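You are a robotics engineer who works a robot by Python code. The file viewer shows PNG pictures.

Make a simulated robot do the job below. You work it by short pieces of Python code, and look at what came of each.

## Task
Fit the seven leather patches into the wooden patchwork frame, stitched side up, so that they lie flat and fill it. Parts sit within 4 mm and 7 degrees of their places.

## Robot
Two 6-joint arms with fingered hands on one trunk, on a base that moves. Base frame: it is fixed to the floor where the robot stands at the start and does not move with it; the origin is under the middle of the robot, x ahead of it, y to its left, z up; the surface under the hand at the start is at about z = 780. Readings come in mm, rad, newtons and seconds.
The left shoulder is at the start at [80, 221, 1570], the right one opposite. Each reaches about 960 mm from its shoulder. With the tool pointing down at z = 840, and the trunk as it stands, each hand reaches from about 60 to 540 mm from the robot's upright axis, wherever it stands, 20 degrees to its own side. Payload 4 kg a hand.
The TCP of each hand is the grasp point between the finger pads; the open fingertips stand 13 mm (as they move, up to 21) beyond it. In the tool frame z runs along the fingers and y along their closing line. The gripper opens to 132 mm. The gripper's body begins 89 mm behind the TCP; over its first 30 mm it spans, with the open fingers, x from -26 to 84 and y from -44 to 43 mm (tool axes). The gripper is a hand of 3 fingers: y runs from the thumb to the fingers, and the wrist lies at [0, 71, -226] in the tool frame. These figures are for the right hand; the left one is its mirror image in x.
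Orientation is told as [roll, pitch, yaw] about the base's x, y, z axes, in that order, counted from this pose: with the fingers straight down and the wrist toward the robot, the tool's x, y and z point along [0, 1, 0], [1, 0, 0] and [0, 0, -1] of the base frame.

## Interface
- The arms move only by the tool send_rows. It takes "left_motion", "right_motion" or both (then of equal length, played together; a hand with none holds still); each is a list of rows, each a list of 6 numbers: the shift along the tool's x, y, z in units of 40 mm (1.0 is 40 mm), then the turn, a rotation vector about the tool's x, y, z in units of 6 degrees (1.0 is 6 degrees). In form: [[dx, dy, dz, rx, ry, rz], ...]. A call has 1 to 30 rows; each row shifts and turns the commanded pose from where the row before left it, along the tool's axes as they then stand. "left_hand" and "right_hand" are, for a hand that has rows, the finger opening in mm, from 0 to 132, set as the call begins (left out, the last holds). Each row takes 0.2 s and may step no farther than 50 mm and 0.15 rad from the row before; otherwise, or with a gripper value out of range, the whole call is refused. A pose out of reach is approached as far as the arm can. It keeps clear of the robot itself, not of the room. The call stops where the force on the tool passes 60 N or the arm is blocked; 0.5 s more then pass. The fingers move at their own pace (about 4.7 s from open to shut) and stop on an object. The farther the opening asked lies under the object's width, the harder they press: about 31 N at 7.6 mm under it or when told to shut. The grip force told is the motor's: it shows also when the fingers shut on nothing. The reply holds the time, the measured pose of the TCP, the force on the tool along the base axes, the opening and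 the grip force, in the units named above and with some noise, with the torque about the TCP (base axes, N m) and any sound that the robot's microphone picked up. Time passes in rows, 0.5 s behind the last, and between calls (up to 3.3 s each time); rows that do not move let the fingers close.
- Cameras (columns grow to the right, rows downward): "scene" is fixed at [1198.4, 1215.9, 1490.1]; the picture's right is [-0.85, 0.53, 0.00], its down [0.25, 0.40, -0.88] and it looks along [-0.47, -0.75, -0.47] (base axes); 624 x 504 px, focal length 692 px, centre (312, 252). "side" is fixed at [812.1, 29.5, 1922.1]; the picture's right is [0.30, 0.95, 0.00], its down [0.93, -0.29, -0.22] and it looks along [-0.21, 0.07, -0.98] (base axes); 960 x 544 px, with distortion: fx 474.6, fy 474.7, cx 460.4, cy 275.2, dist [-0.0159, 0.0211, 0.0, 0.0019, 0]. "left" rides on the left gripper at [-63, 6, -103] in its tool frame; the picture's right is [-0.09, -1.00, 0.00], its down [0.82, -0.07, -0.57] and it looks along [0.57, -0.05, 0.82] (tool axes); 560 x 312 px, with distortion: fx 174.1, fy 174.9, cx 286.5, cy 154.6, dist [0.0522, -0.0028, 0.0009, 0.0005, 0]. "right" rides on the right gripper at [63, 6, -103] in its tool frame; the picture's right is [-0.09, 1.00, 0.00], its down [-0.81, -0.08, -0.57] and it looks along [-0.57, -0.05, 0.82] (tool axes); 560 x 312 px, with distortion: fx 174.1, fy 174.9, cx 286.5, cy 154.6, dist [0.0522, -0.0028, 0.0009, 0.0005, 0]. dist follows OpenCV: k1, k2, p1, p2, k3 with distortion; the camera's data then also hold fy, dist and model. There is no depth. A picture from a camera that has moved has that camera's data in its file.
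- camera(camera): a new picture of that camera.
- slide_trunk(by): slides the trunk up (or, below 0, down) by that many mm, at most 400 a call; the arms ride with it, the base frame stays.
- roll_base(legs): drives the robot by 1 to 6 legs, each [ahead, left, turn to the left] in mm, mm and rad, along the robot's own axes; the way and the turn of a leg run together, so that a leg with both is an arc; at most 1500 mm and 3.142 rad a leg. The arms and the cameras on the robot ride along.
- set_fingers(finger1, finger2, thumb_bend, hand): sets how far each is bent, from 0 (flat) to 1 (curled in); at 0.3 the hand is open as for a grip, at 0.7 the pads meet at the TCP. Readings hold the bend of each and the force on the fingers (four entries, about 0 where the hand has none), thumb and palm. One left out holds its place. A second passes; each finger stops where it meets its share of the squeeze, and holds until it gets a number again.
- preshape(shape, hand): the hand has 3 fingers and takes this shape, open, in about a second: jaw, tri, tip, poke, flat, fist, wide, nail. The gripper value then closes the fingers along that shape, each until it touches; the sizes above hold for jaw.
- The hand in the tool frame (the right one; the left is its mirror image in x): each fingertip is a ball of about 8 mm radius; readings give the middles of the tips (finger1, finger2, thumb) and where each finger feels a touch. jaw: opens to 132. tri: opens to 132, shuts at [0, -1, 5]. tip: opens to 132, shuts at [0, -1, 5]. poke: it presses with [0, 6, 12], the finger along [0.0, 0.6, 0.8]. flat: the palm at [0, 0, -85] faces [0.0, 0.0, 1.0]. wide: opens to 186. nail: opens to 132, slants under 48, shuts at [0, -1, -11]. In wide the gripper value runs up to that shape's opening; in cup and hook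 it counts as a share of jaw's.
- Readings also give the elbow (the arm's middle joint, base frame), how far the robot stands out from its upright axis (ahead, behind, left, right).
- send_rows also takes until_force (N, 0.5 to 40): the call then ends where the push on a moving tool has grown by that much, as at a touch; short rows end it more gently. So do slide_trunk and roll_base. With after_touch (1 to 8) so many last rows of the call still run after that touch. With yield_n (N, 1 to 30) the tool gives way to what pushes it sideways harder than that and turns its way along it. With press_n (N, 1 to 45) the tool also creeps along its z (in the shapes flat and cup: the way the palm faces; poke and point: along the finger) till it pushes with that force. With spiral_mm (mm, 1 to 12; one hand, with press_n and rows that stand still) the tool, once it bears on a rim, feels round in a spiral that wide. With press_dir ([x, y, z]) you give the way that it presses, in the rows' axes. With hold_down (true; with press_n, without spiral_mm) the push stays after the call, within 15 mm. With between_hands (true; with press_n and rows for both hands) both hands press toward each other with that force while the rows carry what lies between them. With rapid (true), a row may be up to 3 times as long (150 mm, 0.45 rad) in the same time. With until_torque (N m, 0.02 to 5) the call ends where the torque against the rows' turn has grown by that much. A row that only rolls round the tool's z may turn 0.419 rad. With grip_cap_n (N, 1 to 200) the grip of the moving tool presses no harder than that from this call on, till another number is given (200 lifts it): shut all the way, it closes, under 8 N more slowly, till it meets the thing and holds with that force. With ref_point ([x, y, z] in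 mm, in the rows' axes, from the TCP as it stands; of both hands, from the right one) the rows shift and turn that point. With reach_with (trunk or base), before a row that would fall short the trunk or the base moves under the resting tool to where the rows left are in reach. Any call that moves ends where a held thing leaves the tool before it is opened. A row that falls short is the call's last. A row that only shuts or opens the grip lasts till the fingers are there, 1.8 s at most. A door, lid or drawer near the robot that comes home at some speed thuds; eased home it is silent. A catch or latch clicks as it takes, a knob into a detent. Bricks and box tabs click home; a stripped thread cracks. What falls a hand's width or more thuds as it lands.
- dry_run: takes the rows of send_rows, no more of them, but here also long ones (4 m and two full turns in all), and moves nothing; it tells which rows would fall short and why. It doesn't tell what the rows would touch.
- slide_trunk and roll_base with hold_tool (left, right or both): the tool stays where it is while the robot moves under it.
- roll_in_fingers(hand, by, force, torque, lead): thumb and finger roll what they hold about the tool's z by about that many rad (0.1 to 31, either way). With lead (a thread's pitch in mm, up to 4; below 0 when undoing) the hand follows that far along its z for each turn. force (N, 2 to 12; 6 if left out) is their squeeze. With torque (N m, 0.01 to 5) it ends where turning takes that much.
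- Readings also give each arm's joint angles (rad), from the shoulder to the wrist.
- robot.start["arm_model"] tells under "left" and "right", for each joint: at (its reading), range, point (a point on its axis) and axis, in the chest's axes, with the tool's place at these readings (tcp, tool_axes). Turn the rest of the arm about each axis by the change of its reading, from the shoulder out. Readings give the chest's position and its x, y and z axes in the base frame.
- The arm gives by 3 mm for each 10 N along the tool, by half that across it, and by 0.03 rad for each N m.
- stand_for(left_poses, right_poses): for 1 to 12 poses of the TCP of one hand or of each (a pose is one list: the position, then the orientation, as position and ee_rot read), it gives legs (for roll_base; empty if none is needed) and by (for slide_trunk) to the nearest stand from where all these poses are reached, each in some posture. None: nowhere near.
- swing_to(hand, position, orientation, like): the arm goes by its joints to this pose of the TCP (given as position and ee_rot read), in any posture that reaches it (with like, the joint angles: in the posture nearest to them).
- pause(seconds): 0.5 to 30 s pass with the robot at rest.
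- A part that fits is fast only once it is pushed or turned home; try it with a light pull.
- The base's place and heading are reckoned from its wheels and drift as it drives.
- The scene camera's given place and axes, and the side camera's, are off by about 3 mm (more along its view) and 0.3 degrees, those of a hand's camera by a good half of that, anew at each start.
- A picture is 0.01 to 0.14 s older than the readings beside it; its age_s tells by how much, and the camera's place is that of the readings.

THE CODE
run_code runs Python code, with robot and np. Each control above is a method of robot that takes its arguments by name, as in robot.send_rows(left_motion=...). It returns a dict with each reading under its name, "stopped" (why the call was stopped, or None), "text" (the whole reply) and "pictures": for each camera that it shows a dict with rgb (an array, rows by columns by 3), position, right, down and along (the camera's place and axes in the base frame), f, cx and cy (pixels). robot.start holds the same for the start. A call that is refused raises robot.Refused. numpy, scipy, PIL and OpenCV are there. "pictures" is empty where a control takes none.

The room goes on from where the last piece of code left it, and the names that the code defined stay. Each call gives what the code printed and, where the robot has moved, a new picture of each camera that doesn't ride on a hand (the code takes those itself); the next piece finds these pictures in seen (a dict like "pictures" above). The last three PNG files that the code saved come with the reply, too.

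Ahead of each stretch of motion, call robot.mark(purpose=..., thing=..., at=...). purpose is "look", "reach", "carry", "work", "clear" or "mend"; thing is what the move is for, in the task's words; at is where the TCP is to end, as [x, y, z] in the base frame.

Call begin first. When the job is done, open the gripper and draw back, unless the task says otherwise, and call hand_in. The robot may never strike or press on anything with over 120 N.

Request:
begin()

```text
The code runs in /workdir/runs/start0.
time_s: 0.0
left_position: [442.8, 595.5, 982.5]
left_ee_rot: [-0.001, 0.0, -0.001]
left_force: [1.7, -0.2, -0.1]
left_wrist_torque: [0.02, -0.01, 0.02]
left_opening: 132.0
left_finger_force: 0.0
left_shape: jaw
left_bend: [0.3, 0.3, 0.3]
left_finger forces: [0.1, 0.0, 0.0, 0.0, 0.0, 0.1]
left_fingertips: [[-12.4, 73.8, 5.7], [12.3, 73.5, 4.6], [0.2, -74.7, 4.6]]
left_joint angles: [0.712, 0.555, 0.0, 0.948, -0.483, -2.016, -0.81]
left_elbow: [255.1, 370.0, 1271.1]
right_position: [566.8, 18.7, 984.0]
right_ee_rot: [-0.001, 0.002, 0.0]
right_force: [0.2, 0.2, -0.6]
right_wrist_torque: [-0.04, 0.01, -0.01]
right_opening: 131.8
right_finger_force: 0.0
right_shape: jaw
right_bend: [0.3, 0.3, 0.3]
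right_finger forces: [0.0, 0.0, 0.0, 0.0, 0.0, 0.1]
right_fingertips: [[12.4, 74.7, 5.0], [-11.8, 73.9, 4.8], [0.3, -74.7, 4.6]]
right_joint angles: [-0.405, 0.716, 0.0, 0.667, 0.284, -2.021, 0.445]
right_elbow: [329.7, -112.4, 1313.4]
trunk travel left (down, up): [-823.0, 17.0]
robot x, y, heading: [0.0, -0.2, 0.001]
stands out: [703.0, 290.0, 651.0, 312.0]
chest position: [4.9, 2.1, 1570.0]
chest axes: [[1.0, 0.0, -0.003], [0.0, 1.0, -0.0017], [0.003, 0.0017, 1.0]]
at 0 s; pictures: scene, side
```

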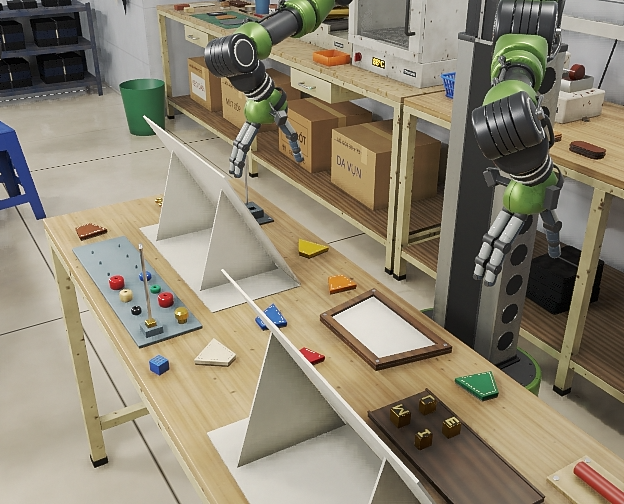

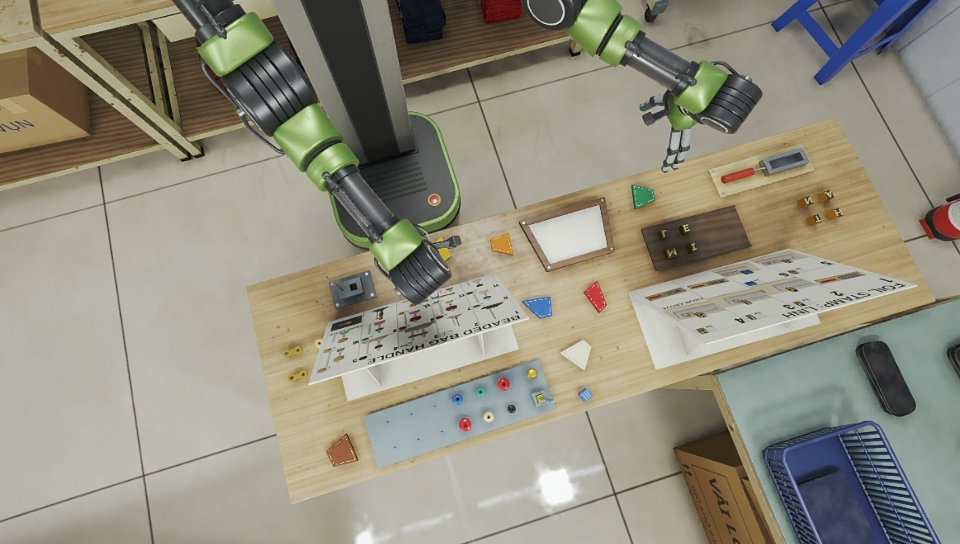

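```python
import numpy as np, cv2
from PIL import Image
S=robot.start
print(S.keys())
for k,v in S['pictures'].items():
    print(k,{a:b for a,b in v.items() if a!='rgb'})
print(S['arm_model'])
sd=S['pictures']['side']['rgb']
Image.fromarray(sd).crop((400,160,700,420)).resize((1200,1040),Image.LANCZOS).save('a.png')
l=robot.camera(camera='left'); r=robot.camera(camera='right')
print(l['text'])
Image.fromarray(l['pictures']['left']['rgb']).resize((1120,624),Image.LANCZOS).save('b.png')
Image.fromarray(r['pictures']['right']['rgb']).resize((1120,624),Image.LANCZOS).save('c.png')
```

```text
dict_keys(['stopped', 'text', 'time_s', 'left_position', 'left_ee_rot', 'left_force', 'left_wrist_torque', 'left_opening', 'left_finger_force', 'left_shape', 'left_bend', 'left_finger forces', 'left_fingertips', 'left_joint angles', 'left_elbow', 'right_position', 'right_ee_rot', 'right_force', 'right_wrist_torque', 'right_opening', 'right_finger_force', 'right_shape', 'right_bend', 'right_finger forces', 'right_fingertips', 'right_joint angles', 'right_elbow', 'trunk travel left (down, up)', 'robot x, y, heading', 'stands out', 'chest position', 'chest axes', 'pictures', 'arm_model'])
scene {'position': array([1198.4, 1215.9, 1490.1]), 'right': array([-0.8496,  0.5273,  0.    ]), 'down': array([ 0.2465,  0.3972, -0.884 ]), 'along': array([-0.4662, -0.7511, -0.4675]), 'f': 692.4, 'cx': 312.0, 'cy': 252.0, 'age_s': 0.087}
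right {'position': array([ 573.4,   81.2, 1084.6]), 'right': array([ 9.957e-01, -9.290e-02, -4.000e-04]), 'down': array([-0.0757, -0.8138,  0.5761]), 'along': array([-0.0539, -0.5735, -0.8174]), 'f': 174.1, 'cx': 286.5, 'cy': 154.6, 'fy': 174.9, 'dist': array([ 0.0522, -0.0028,  0.0009,  0.0005,  0.    ]), 'model': 'radial', 'age_s': 0.045}
left {'position': array([ 450.1,  531. , 1086.6]), 'right': array([-9.957e-01, -9.270e-02,  5.000e-04]), 'down': array([-0.0756,  0.8151,  0.5744]), 'along': array([-0.0537,  0.5719, -0.8185]), 'f': 174.1, 'cx': 286.5, 'cy': 154.6, 'fy': 174.9, 'dist': array([ 0.0522, -0.0028,  0.0009,  0.0005,  0.    ]), 'model': 'radial', 'age_s': 0.029}
side {'position': array([ 812.1,   29.5, 1922.1]), 'right': array([0.2989, 0.9543, 0.    ]), 'down': array([ 0.9313, -0.2917, -0.2182]), 'along': array([-0.2083,  0.0652, -0.9759]), 'f': 474.6, 'cx': 460.4, 'cy': 275.2, 'fy': 474.7, 'dist': array([-0.0159,  0.0211,  0.    ,  0.0019,  0.    ]), 'model': 'radial', 'age_s': 0.082}
{'left': {'at': [0.71297, 0.55519, 0.0, 0.94771, -0.48415, -2.0162, -0.80913], 'range': [[-1.8675, 1.8675], [-1.15192, 2.16421], [0.0, 0.0], [0.03491, 2.56563], [-2.86234, 2.86234], [-2.00713, 2.00713], [-3.00197, 3.00197]], 'point': [[74.9, 218.0, 104.3], [75.3, 218.2, 0.7], [120.4, 257.1, -94.7], [250.1, 369.1, -297.1], [330.9, 438.9, -342.1], [506.4, 590.7, -357.1], [461.7, 590.8, -410.9]], 'axis': [[-0.003, -0.0017, 1.0], [0.654, -0.7565, 0.0007], [0.0, 0.0, 0.0], [0.654, -0.7565, 0.0007], [-0.7549, -0.6526, 0.0644], [0.5564, -0.6894, -0.4638], [0.6385, -0.0024, 0.7696]], 'slides': [False, False, False, False, False, False, False], 'tcp': [437.0, 591.3, -583.1], 'tool_axes': [[0.0008, 1.0, 0.0025], [1.0, -0.0008, 0.0055], [0.0055, 0.0025, -1.0]]}, 'right': {'at': [-0.40527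, 0.71541, 0.0, 0.66637, 0.28501, -2.02039, 0.44454], 'range': [[-1.8675, 1.8675], [-1.15192, 2.16421], [0.0, 0.0], [0.03491, 2.56563], [-2.86234, 2.86234], [-2.00713, 2.00713], [-3.00197, 3.00197]], 'point': [[75.0, -223.6, 103.6], [75.3, -223.5, 0.0], [143.3, -194.2, -84.7], [328.4, -114.7, -257.2], [420.8, -75.1, -314.7], [630.8, 15.1, -357.6], [586.1, 15.2, -411.5]], 'axis': [[0.003, 0.0017, -1.0], [0.3943, -0.919, -0.0004], [0.0, 0.0, 0.0], [0.3943, -0.919, -0.0004], [0.9032, 0.3876, -0.1845], [0.3307, -0.9023, -0.2767], [-0.6391, 0.0016, -0.7691]], 'slides': [False, False, False, False, False, False, False], 'tcp': [561.2, 15.6, -583.6], 'tool_axes': [[0.0, 1.0, 0.0021], [1.0, 0.0, 0.0048], [0.0048, 0.0021, -1.0]]}}
taken
at 0 s; pictures: a.png, b.png, c.png
```

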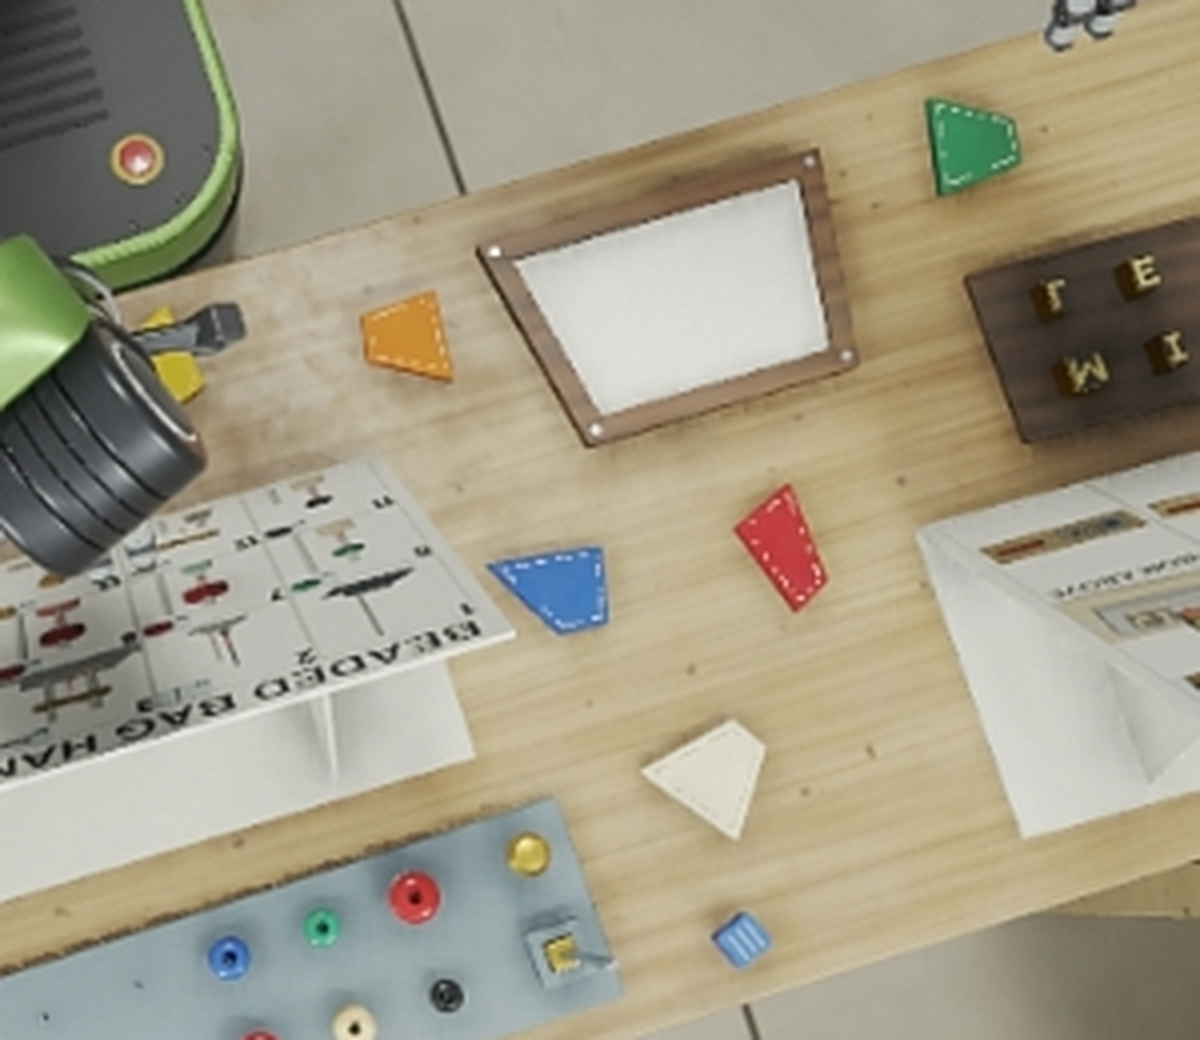

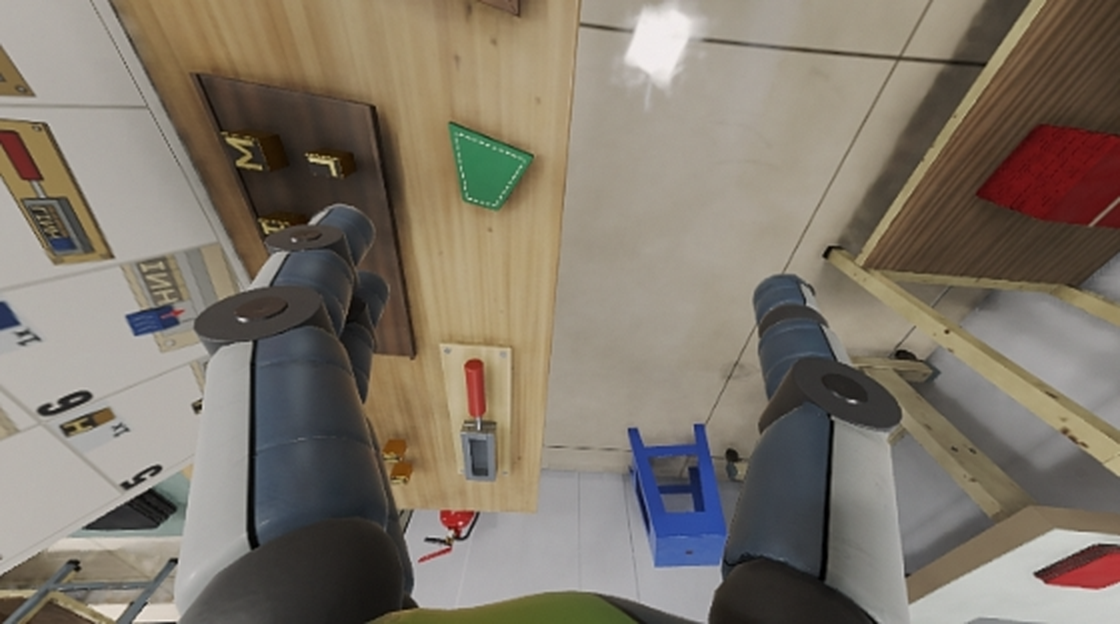

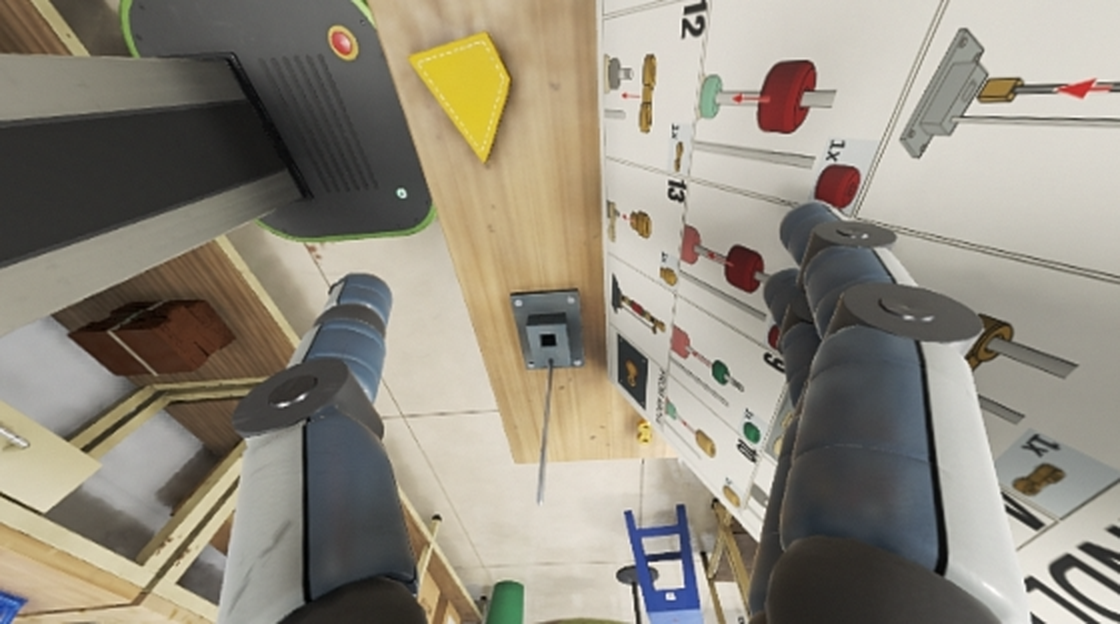

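```python
def K(c): return np.array([[c['f'],0,c['cx']],[0,c.get('fy',c['f']),c['cy']],[0,0,1.]])
def D(c): return np.array(c.get('dist',np.zeros(5)),float)
def Rc(c):
    M=np.array([c['right'],c['down'],c['along']],float)
    u,s,vt=np.linalg.svd(M); return u@vt
def proj(c,P):
    P=np.atleast_2d(np.array(P,float)); q=(P-c['position'])@Rc(c).T
    x=q[:,0]/q[:,2]; y=q[:,1]/q[:,2]; k1,k2,p1,p2,k3=D(c); r2=x*x+y*y
    s=1+k1*r2+k2*r2**2+k3*r2**3
    xd=x*s+2*p1*x*y+p2*(r2+2*x*x); yd=y*s+p1*(r2+2*y*y)+2*p2*x*y
    k=K(c); return np.stack([k[0,0]*xd+k[0,2],k[1,1]*yd+k[1,2]],1)
def ray(c,uv):
    uv=np.atleast_2d(np.array(uv,float))
    n=cv2.undistortPointsIter(uv.reshape(-1,1,2),K(c),D(c),None,None,(cv2.TERM_CRITERIA_COUNT|cv2.TERM_CRITERIA_EPS,100,1e-9)).reshape(-1,2)
    return np.c_[n,np.ones(len(n))]@Rc(c)
def back(c,uv,z):
    d=ray(c,uv); t=(z-c['position'][2])/d[:,2]; return c['position']+d*t[:,None]
def ortho(c,x0,x1,y0,y1,z,s):
    # rows: x downward, cols: y rightwards
    xs=np.arange(x0,x1,1/s); ys=np.arange(y0,y1,1/s)
    X,Y=np.meshgrid(xs,ys,indexing='ij')
    P=np.c_[X.ravel(),Y.ravel(),np.full(X.size,z)]
    uv=proj(c,P).astype(np.float32)
    q=(P-c['position'])@Rc(c).T
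    bad=(q[:,2]<=0)|(np.hypot(q[:,0],q[:,1])>2.2*q[:,2]); uv[bad]=-100
    return cv2.remap(c['rgb'],uv[:,0].reshape(X.shape),uv[:,1].reshape(X.shape),cv2.INTER_CUBIC)
def grid(im,x0,y0,s,step=100):
    im=im.copy(); h,w=im.shape[:2]
    for x in np.arange(np.ceil(x0/step)*step,x0+h/s,step):
        r=int((x-x0)*s); cv2.line(im,(0,r),(w,r),(0,0,0),1); cv2.putText(im,str(int(x)),(2,r-2),0,0.45,(255,0,0),1)
    for y in np.arange(np.ceil(y0/step)*step,y0+w/s,step):
        r=int((y-y0)*s); cv2.line(im,(r,0),(r,h),(0,0,0),1); cv2.putText(im,str(int(y)),(r+2,12),0,0.45,(0,0,255),1)
    return im
side0=S['pictures']['side']; scene0=S['pictures']['scene']
Image.fromarray(grid(ortho(side0,200,1050,-500,1150,780,0.9),200,-500,0.9)).save('a.png')
Image.fromarray(scene0['rgb']).crop((30,100,530,504)).resize((1500,1212),Image.LANCZOS).save('b.png')
# multi-frame average
def avg(name,n=8):
    L=[robot.camera(camera=name)['pictures'][name] for i in range(n)]
    c=dict(L[0]); c['rgb']=np.clip(np.mean([a['rgb'].astype(float) for a in L],0)+.5,0,255).astype(np.uint8)
    for k in ['position','right','down','along']: c[k]=np.mean([a[k] for a in L],0)
    return c
sideA=avg('side',16); sceneA=avg('scene',16); leftA=avg('left'); rightA=avg('right')
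Image.fromarray(ortho(sideA,330,860,-20,600,788,2)).save('c.png')
```

```text
at 0 s; pictures: a.png, b.png, c.png
```

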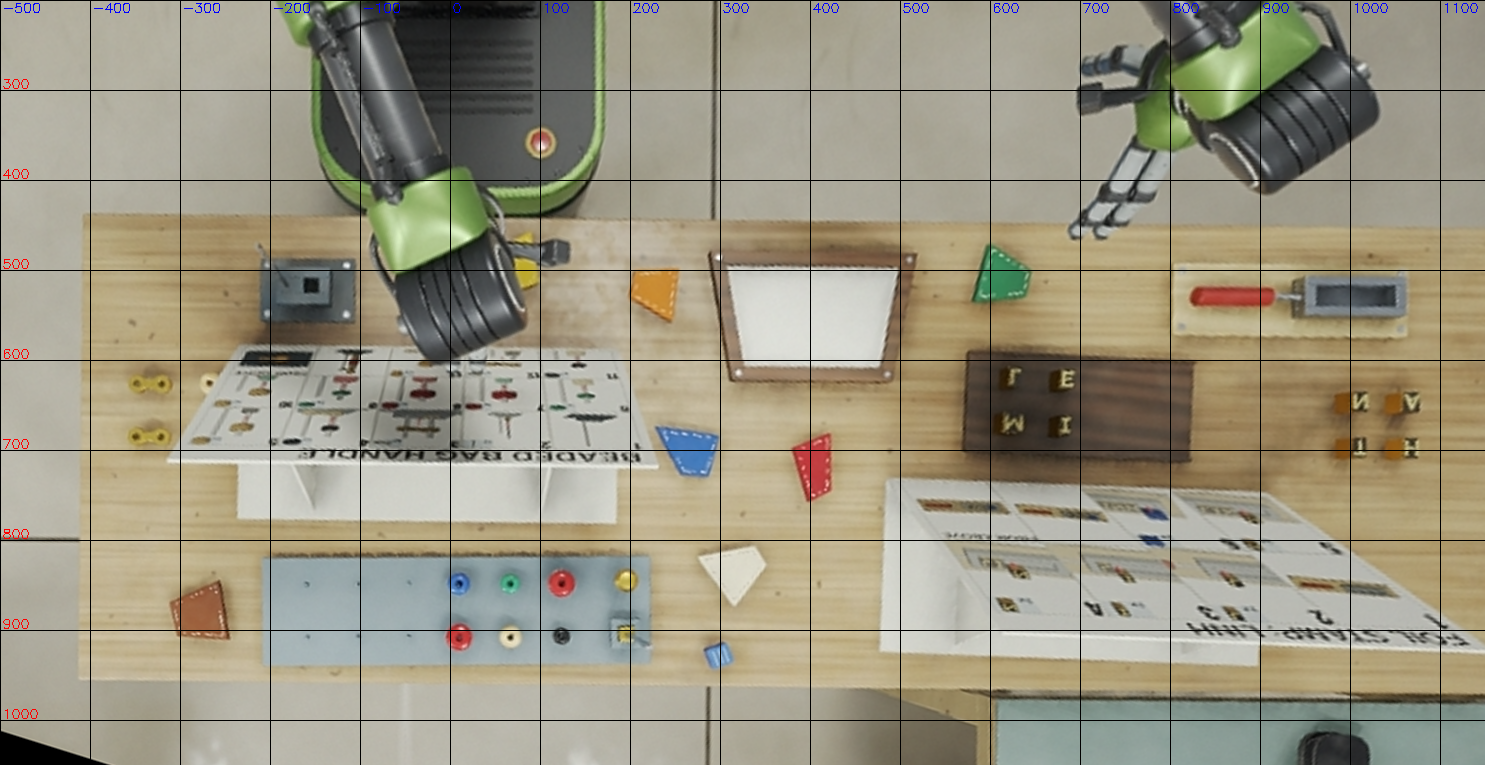

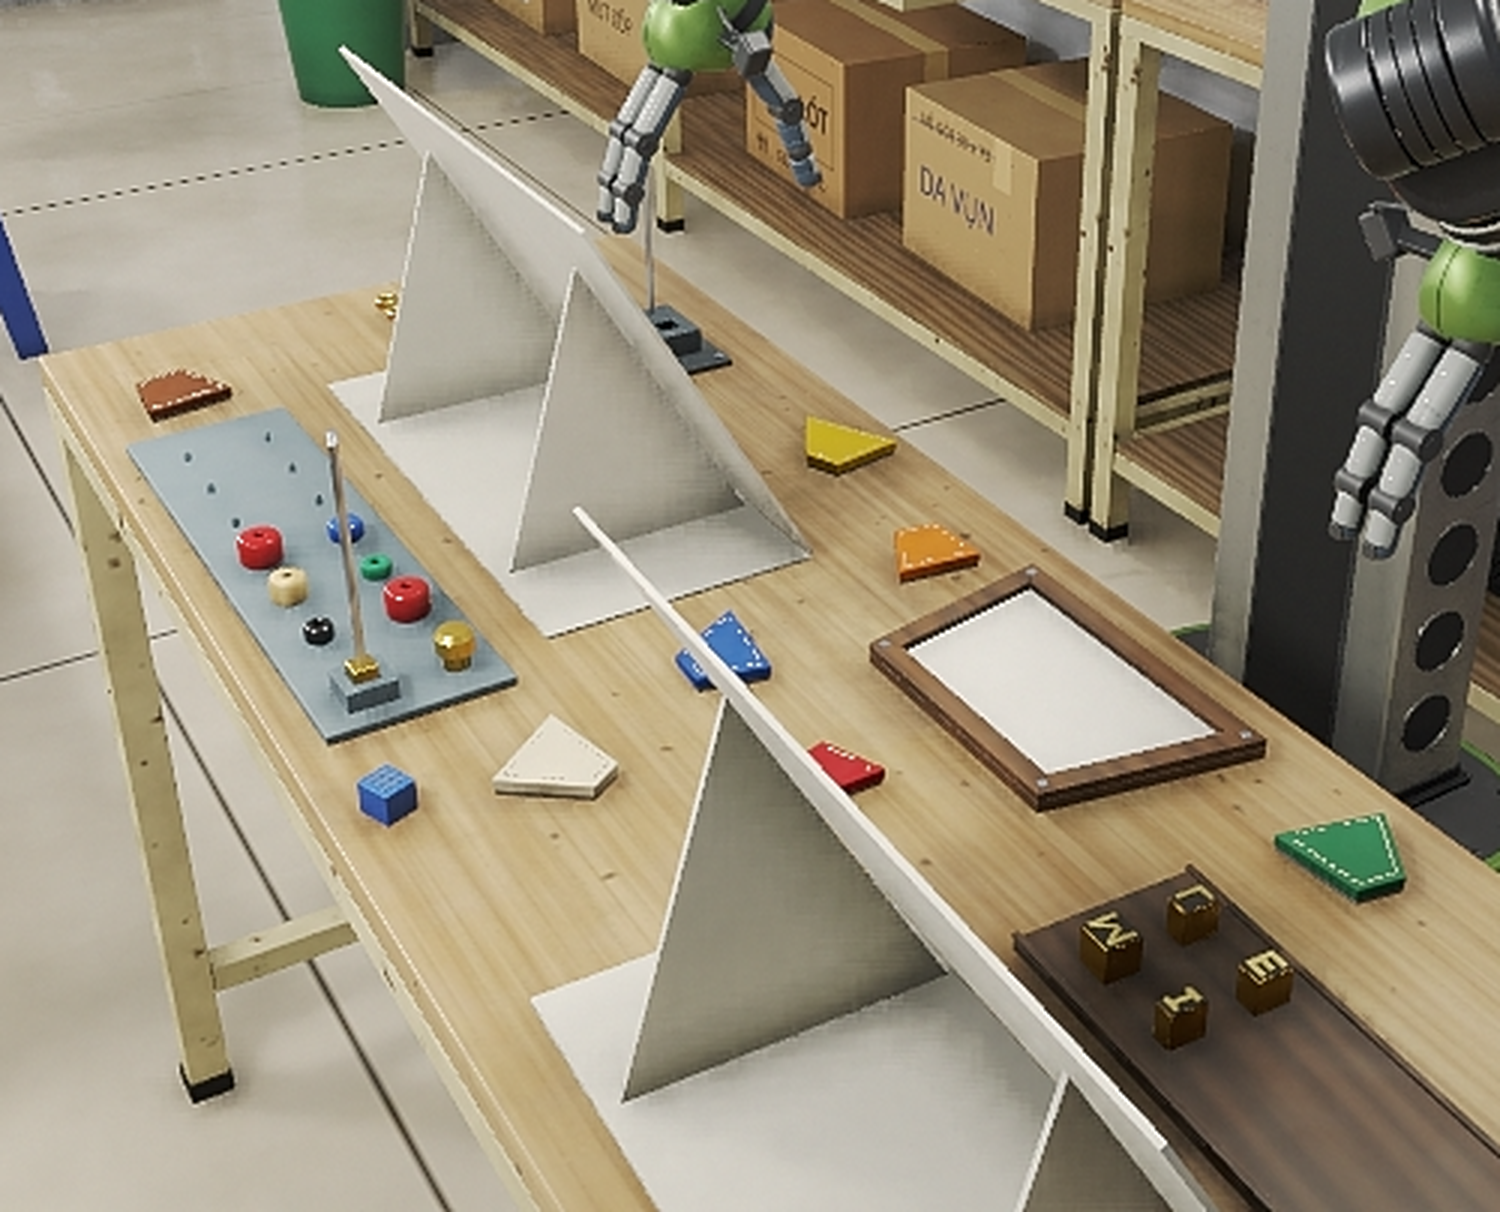

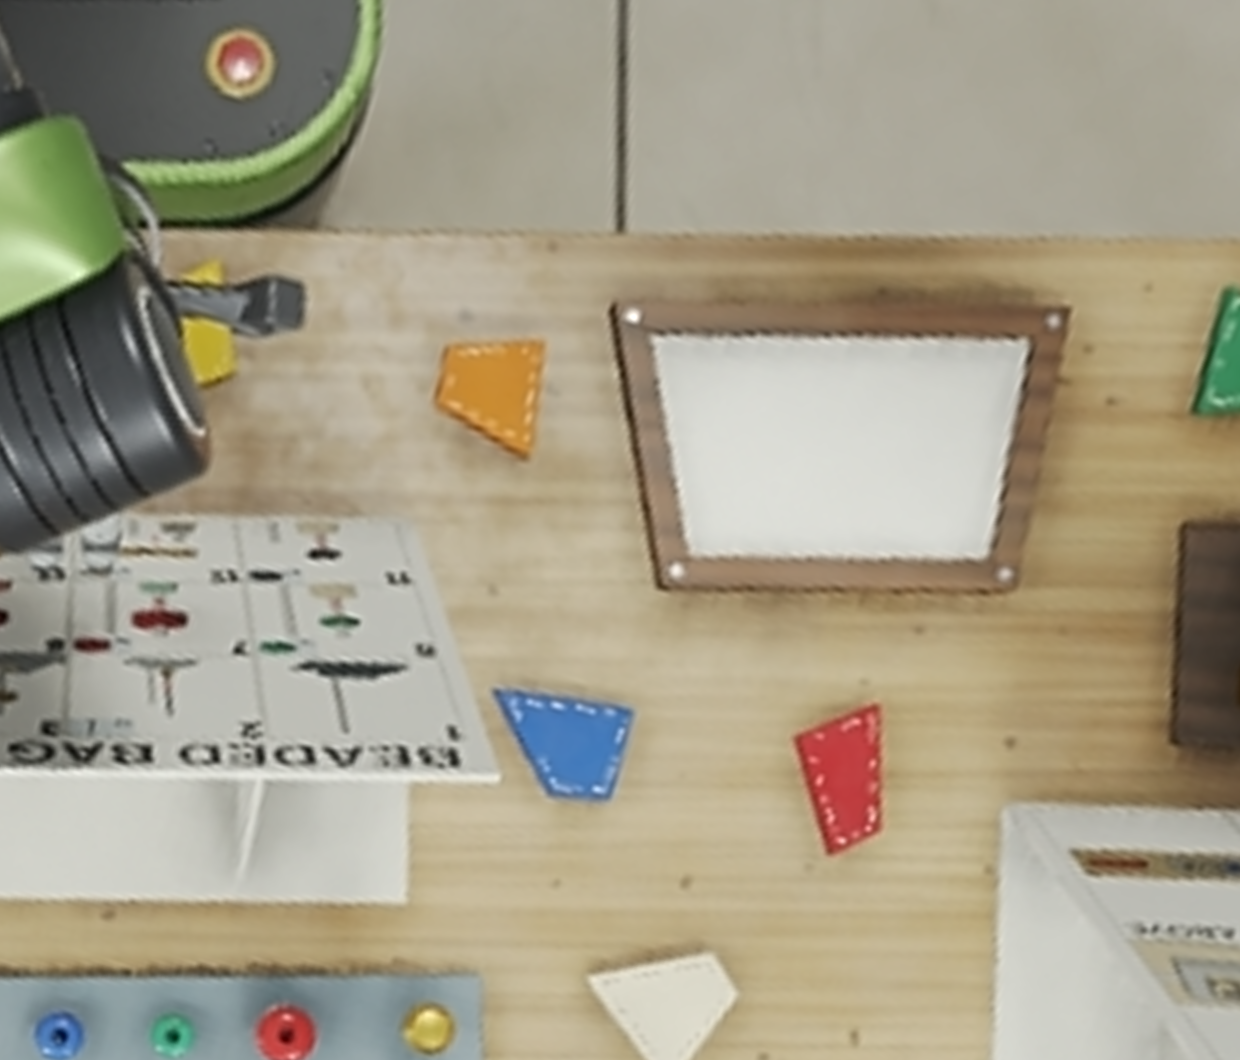

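```python
C0={'yellow':(492,62),'orange':(526,230),'green':(505,610),'blue':(700,268),'red':(718,402),'cream':(835,315),'brown':(880,-275)}
def tile(c,cen,z,h=55,s=4,lab=''):
    im=ortho(c,cen[0]-h,cen[0]+h,cen[1]-h,cen[1]+h,z,s).copy()
    cv2.putText(im,lab,(4,14),0,0.5,(0,0,0),1); return im
def mosaic(L,n):
    L=list(L)
    while len(L)%n: L.append(np.zeros_like(L[0]))
    return np.vstack([np.hstack(L[i:i+n]) for i in range(0,len(L),n)])
Image.fromarray(mosaic([tile(sideA,C0[k],789,lab=k) for k in C0]+[tile(rightA,C0['yellow'],789),tile(leftA,C0['green'],789)],3)).save('a.png')
Image.fromarray(mosaic([tile(sceneA,C0[k],789,lab=k) for k in C0],3)).save('b.png')
Image.fromarray(np.vstack([ortho(c,465,640,270,530,792,4) for c in (sideA,sceneA)])).save('c.png')
```

```text
at 0 s; pictures: a.png, b.png, c.png
```

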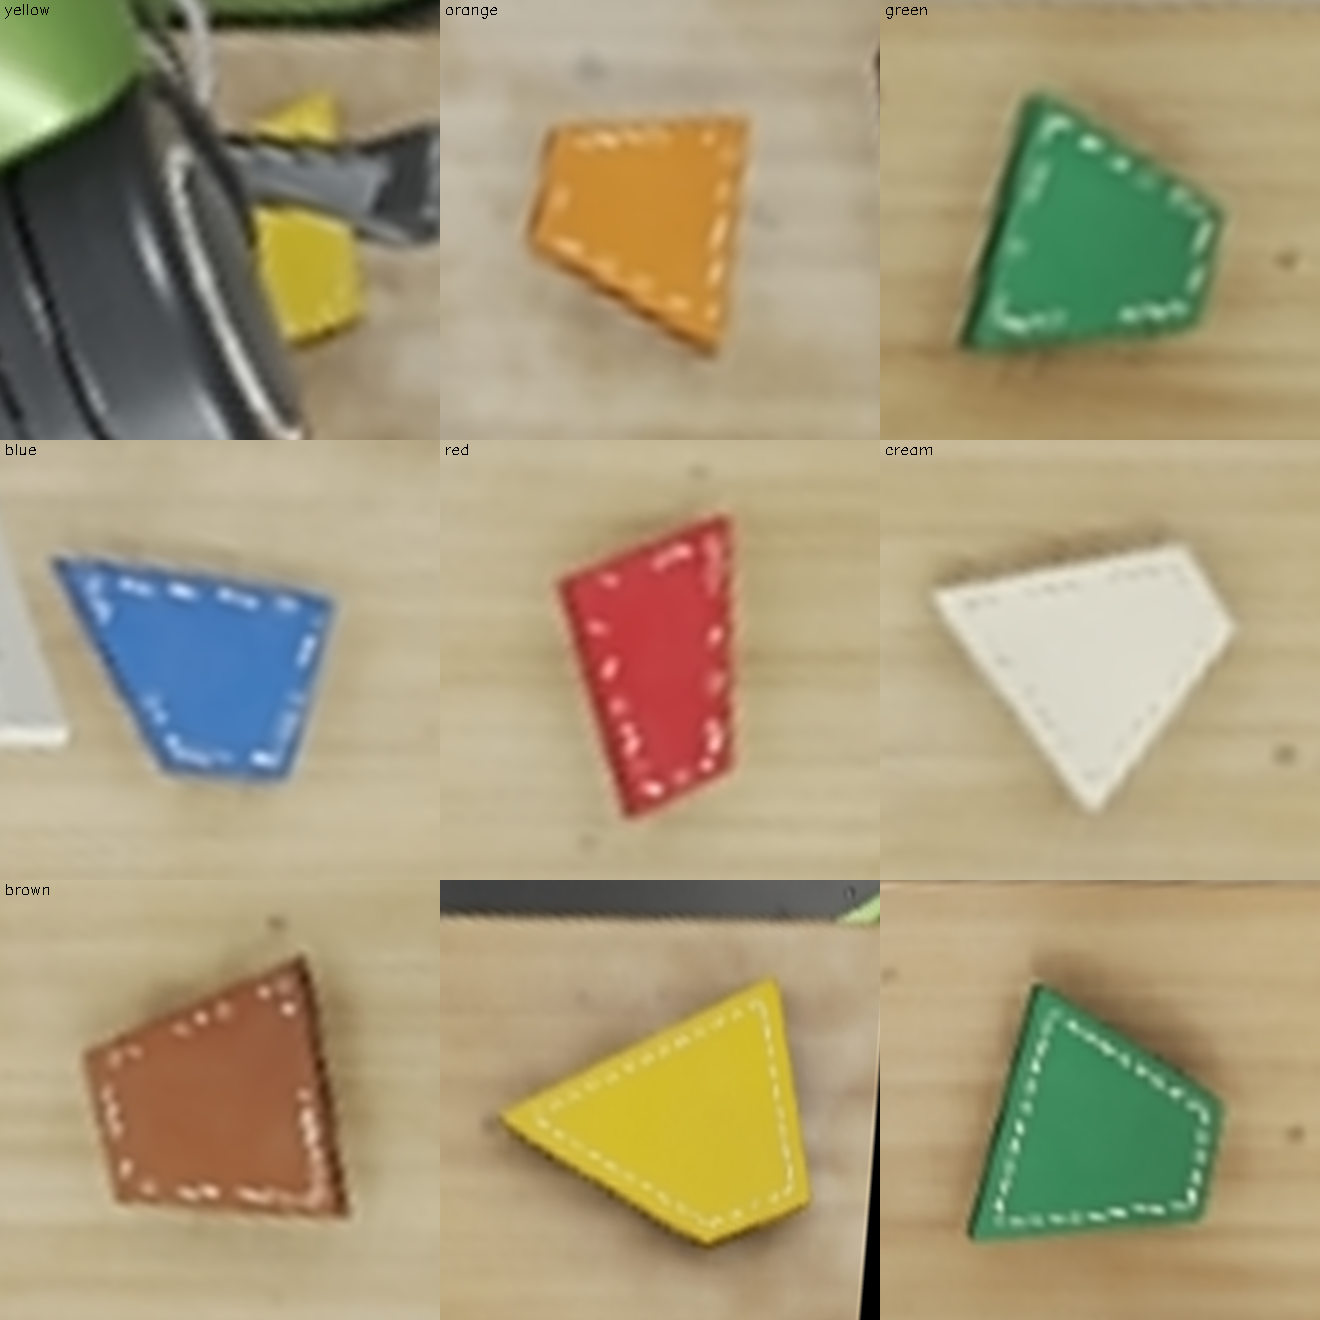

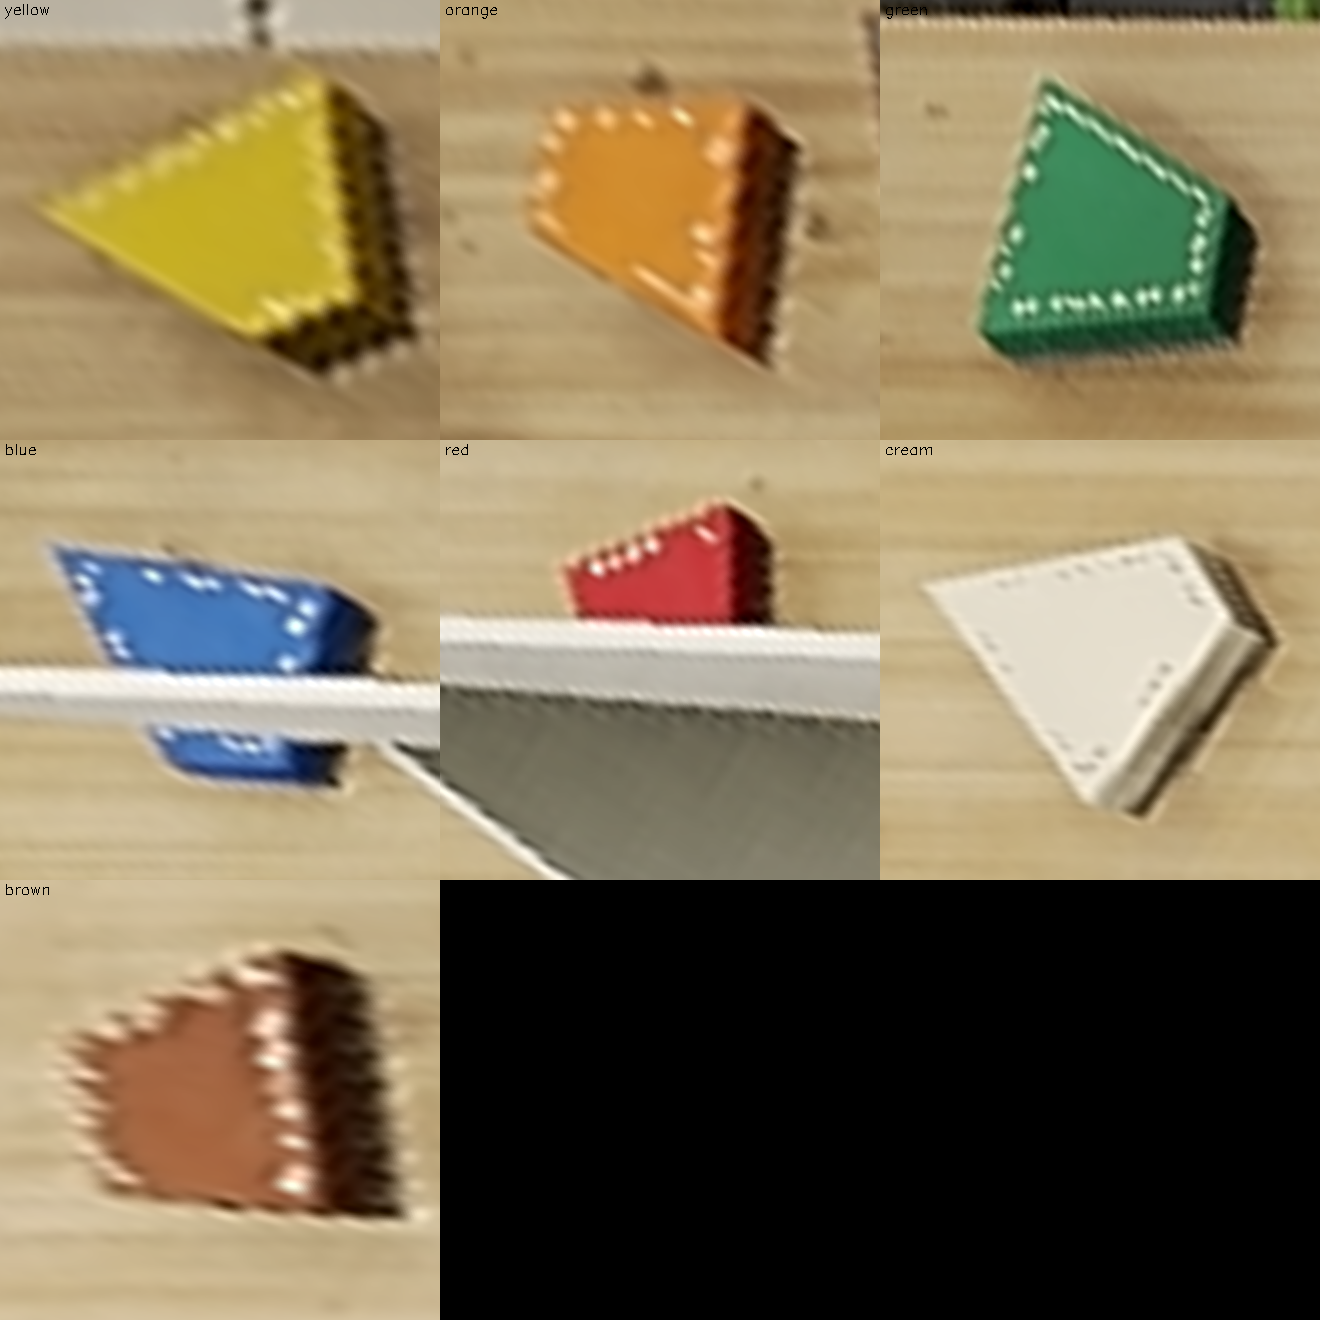

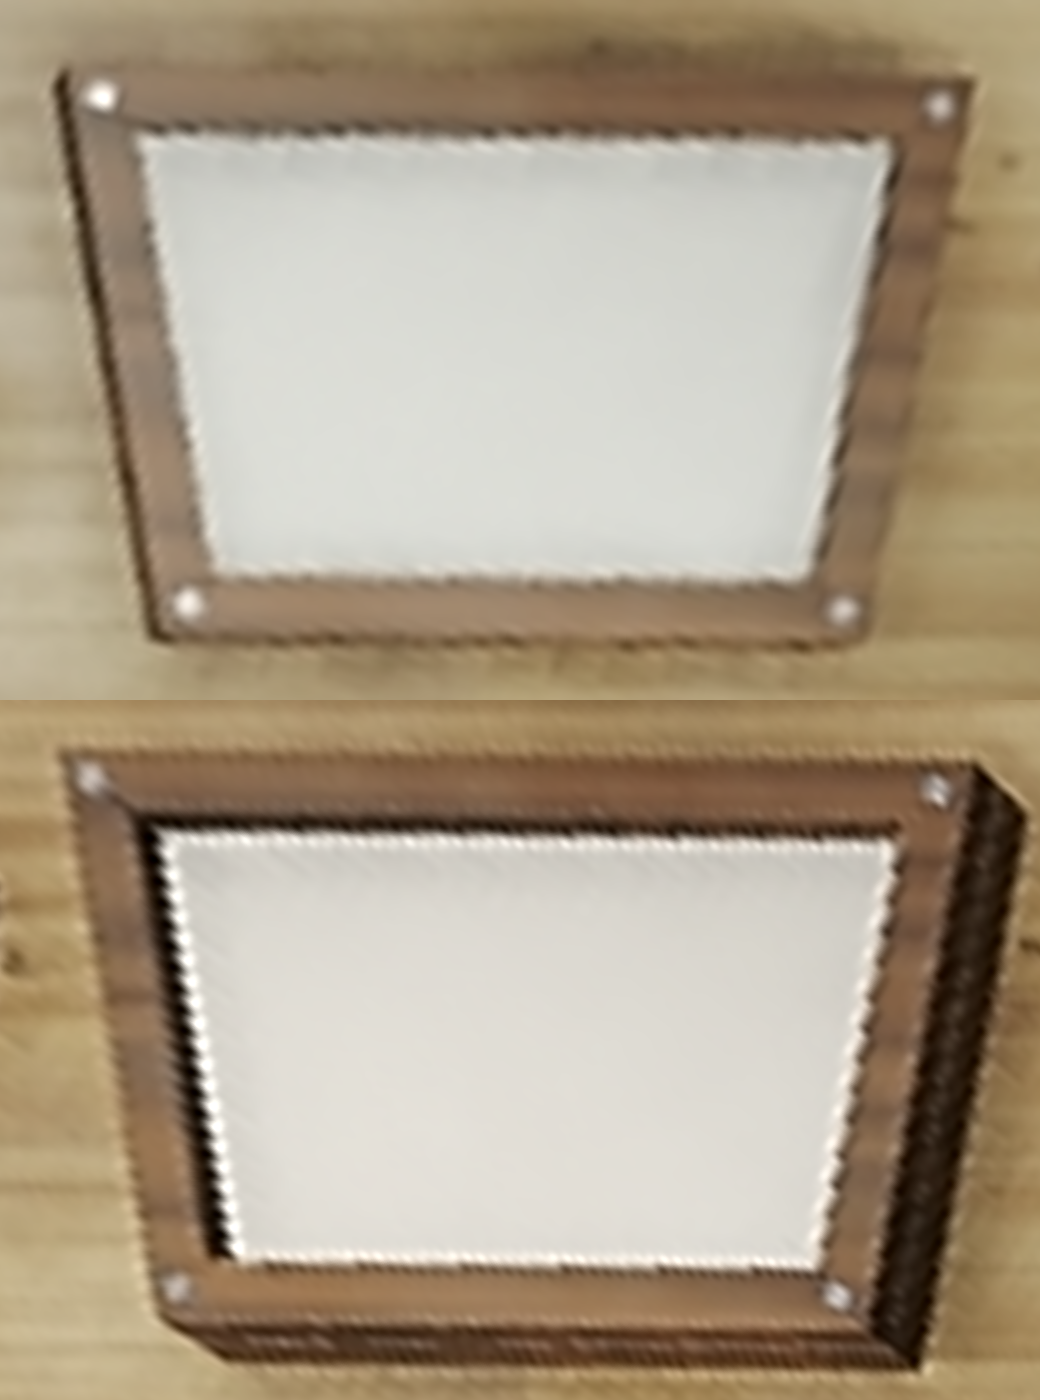

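```python
px={'orange':[(115,128),(308,118),(278,350),(93,239)],
'green':[(156,105),(344,222),(323,338),(92,360)],
'yellow':[(60,235),(335,97),(370,320),(272,361)],
'blue':[(54,118),(336,158),(290,342),(167,332)],
'red':[(121,142),(292,73),(293,330),(190,380)],
'cream':[(52,155),(303,105),(357,187),(215,375)],
'brown':[(83,175),(298,78),(340,337),(118,320)]}
PP={k:np.array([[C0[k][0]-55+r/4,C0[k][1]-55+c/4] for c,r in v]) for k,v in px.items()}
FR=np.array([[465+r/4,270+c/4] for c,r in [(137,130),(899,142),(819,585),(213,574)]])
def area(p): return 0.5*np.sum(p[:,0]*np.roll(p[:,1],-1)-p[:,1]*np.roll(p[:,0],-1))
def ccw(p): return p if area(p)>0 else p[::-1].copy()
def cent(p):
    c=p[:,0]*np.roll(p[:,1],-1)-p[:,1]*np.roll(p[:,0],-1)
    return ((p+np.roll(p,-1,0))*c[:,None]).sum(0)/(3*c.sum())
def desc(p):
    e=np.roll(p,-1,0)-p; L=np.linalg.norm(e,axis=1); a=np.degrees(np.arctan2(e[:,1],e[:,0]))
    ang=180-((a-np.roll(a,1))%360)
    return ' '.join('<%.1f> %.1f'%(ang[i],L[i]) for i in range(len(p)))+'  area %.0f'%area(p)+' dirs '+str(a.round(1))
PP={k:ccw(v) for k,v in PP.items()}; FR=ccw(FR)
for k in PP: print(k,desc(PP[k]),cent(PP[k]).round(1))
print('frame',desc(FR),FR)
print(sum(area(v) for v in PP.values()))
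try:
    import shapely; print('shapely')
except Exception as e: print(e)
try:
    import matplotlib; print('mpl')
except Exception as e: print(e)
import time
```

```text
orange <109.8> 53.9 <66.4> 58.5 <79.7> 48.3 <104.2> 28.3  area 2108 dirs [ 59.  172.6 -87.  -11.2] [524.1 227.3]
green <70.5> 58.0 <105.7> 29.5 <111.6> 55.4 <72.2> 65.7  area 2555 dirs [  95.4  169.7 -121.9  -14.1] [513.5 608.8]
yellow <126.6> 26.6 <103.8> 56.4 <72.3> 76.9 <57.4> 61.7  area 2725 dirs [ 112.7 -171.1  -63.4   59.3] [496.6  69.5]
blue <122.5> 30.9 <99.4> 47.4 <84.0> 71.2 <54.1> 60.5  area 2466 dirs [ 85.4 166.  -98.1  27.8] [701.1 265.2]
red <80.3> 28.6 <115.7> 64.3 <68.2> 46.1 <95.8> 62.0  area 2249 dirs [ 115.9 -179.8  -68.    16.2] [718.4 402.5]
cream <73.6> 58.9 <109.6> 24.5 <112.1> 64.0 <64.7> 68.5  area 2661 dirs [ 142.9 -146.6  -78.7   36.5] [833.6 314. ]
brown <107.9> 55.7 <76.4> 65.6 <74.9> 59.0 <100.7> 37.3  area 2855 dirs [  85.6 -170.8  -65.7   13.6] [ 881.1 -275.1]
frame <100.8> 151.5 <99.2> 112.5 <80.7> 190.5 <79.4> 112.6  area 18961 dirs [ 89.  169.8 -90.9   9.7] [[608.5  323.25]
 [611.25 474.75]
 [500.5  494.75]
 [497.5  304.25]]
17619.6875
No module named 'shapely'
No module named 'matplotlib'
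at 0 s; pictures: none, as the robot has not moved
```

```python
from scipy.optimize import least_squares, minimize
import itertools
def rot2(a): return np.array([[np.cos(a),-np.sin(a)],[np.sin(a),np.cos(a)]])
def normals(p):
    e=np.roll(p,-1,0)-p; e=e/np.linalg.norm(e,axis=1)[:,None]; return np.c_[e[:,1],-e[:,0]]
def offset(p,d):
    n=normals(p); c=(n*p).sum(1)+d
    return np.array([np.linalg.solve(np.array([n[i-1],n[i]]),[c[i-1],c[i]]) for i in range(len(p))])
def sep(a,b):
    na=normals(a); nb=normals(b)
    s1=((b@na.T).min(0)-(na*a).sum(1)).max(); s2=((a@nb.T).min(0)-(nb*b).sum(1)).max()
    return max(s1,s2)
def inside(a,F):
    n=normals(F); return ((n*F).sum(1)-(a@n.T).max(0))
names=list(PP)
G={k:offset(PP[k]-cent(PP[k]),0.9) for k in names}
sols=[]
def edir(p,i): e=p[(i+1)%len(p)]-p[i]; return np.arctan2(e[1],e[0])
def corners(placed):
    # directed boundary segments with the free room on the left
    segs=[(FR[i],FR[(i+1)%4]) for i in range(4)]
    for p in placed.values(): segs+=[(p[(i+1)%4],p[i]) for i in range(4)]
    out=[]
    for a0,a1 in segs:
        la=np.linalg.norm(a1-a0); da=(a1-a0)/la
        for b0,b1 in segs:
            lb=np.linalg.norm(b1-b0); db=(b1-b0)/lb
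            cr=da[0]*db[1]-da[1]*db[0]
            if cr<0.3: continue
            t,u=np.linalg.solve(np.c_[da,-db],b0-a0)
            if 8<t<la+5 and -5<u<lb-8:
                q=a0+t*da; m=db-da; m/=np.linalg.norm(m); tp=q+m*9
                if inside(tp[None],FR).min()>0 and all(inside(tp[None],p).min()<0 for p in placed.values()):
                    out.append((np.arccos(-da@db),q,np.arctan2(db[1],db[0])))
    return sorted(out,key=lambda t:t[0])
def rec(placed,poses):
    if len(placed)==7: sols.append(dict(poses)); return
    cs=corners(placed)
    if not cs: return
    ang,q,d=cs[0]
    for k in names:
        if k in placed: continue
        for i in range(4):
            a=d-edir(G[k],i); p=G[k]@rot2(a).T; t=q-p[i]; p=p+t
            if inside(p,FR).min()<-5: continue
            if any(sep(p,o)<-5 for o in placed.values()): continue
            rec({**placed,k:p},{**poses,k:np.r_[t,a]})
rec({},{})
print(len(sols))
SH={k:PP[k]-cent(PP[k]) for k in names}
def at(k,ps): return SH[k]@rot2(ps[2]).T+ps[:2]
def refine(sol,F,gap=3.0):
    def res(v):
        Ps=[at(k,v[3*i:3*i+3]) for i,k in enumerate(names)]; r=[]
        n=normals(F)
        for i in range(7):
            r+=list(np.minimum((n*F).sum(1)-Ps[i]@n.T-gap,0).ravel()*0.75)
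            for j in range(i): r.append(min(sep(Ps[i],Ps[j])-gap,0))
        return np.array(r)
    o=least_squares(res,np.concatenate([sol[k] for k in names]),x_scale=[1,1,.03]*7)
    return o.cost,{k:o.x[3*i:3*i+3] for i,k in enumerate(names)}
RS=sorted([refine(s,FR) for s in sols],key=lambda t:t[0])
print([round(r[0],1) for r in RS])
COL={'yellow':(220,200,30),'orange':(230,140,40),'green':(40,150,90),'blue':(60,120,200),'red':(200,50,60),'cream':(235,225,200),'brown':(150,90,60)}
def drawsol(sol,s=3):
    im=np.full((175*s,260*s,3),255,np.uint8); f=lambda p:np.round((p[:,::-1]-[270,465])*s*16).astype(np.int32)
    cv2.polylines(im,[f(FR)],True,(0,0,0),1,cv2.LINE_AA,4)
    for k in names:
        p=at(k,sol[k]); cv2.fillPoly(im,[f(p)],COL[k],cv2.LINE_AA,4)
        for i in range(4):
            m=(p[i]+p[(i+1)%4])/2-normals(p)[i]*5; cv2.putText(im,str(i),tuple(int(x) for x in f(m[None])[0]//16+[-4,4]),0,.5,(0,0,0),1)
    return im
Image.fromarray(mosaic([drawsol(r[1]) for r in RS[:4]],2)).save('a.png')
for k in names: print(k,RS[0][1][k][:2].round(1),(np.degrees(RS[0][1][k][2])+180)%360-180)
```

```text
1
[np.float64(35.1)]
orange [520.4 332.1] 97.37107335816893
green [529.5 378.3] 99.00112519037361
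yellow [586.9 397.9] 152.20926772095743
blue [582.5 450.3] 3.6411477778239885
red [533.9 468.9] 153.18801424672654
cream [524.6 427.6] -127.85509385426147
brown [576.7 344.8] 75.52308621051264
at 0 s; pictures: a.png
```

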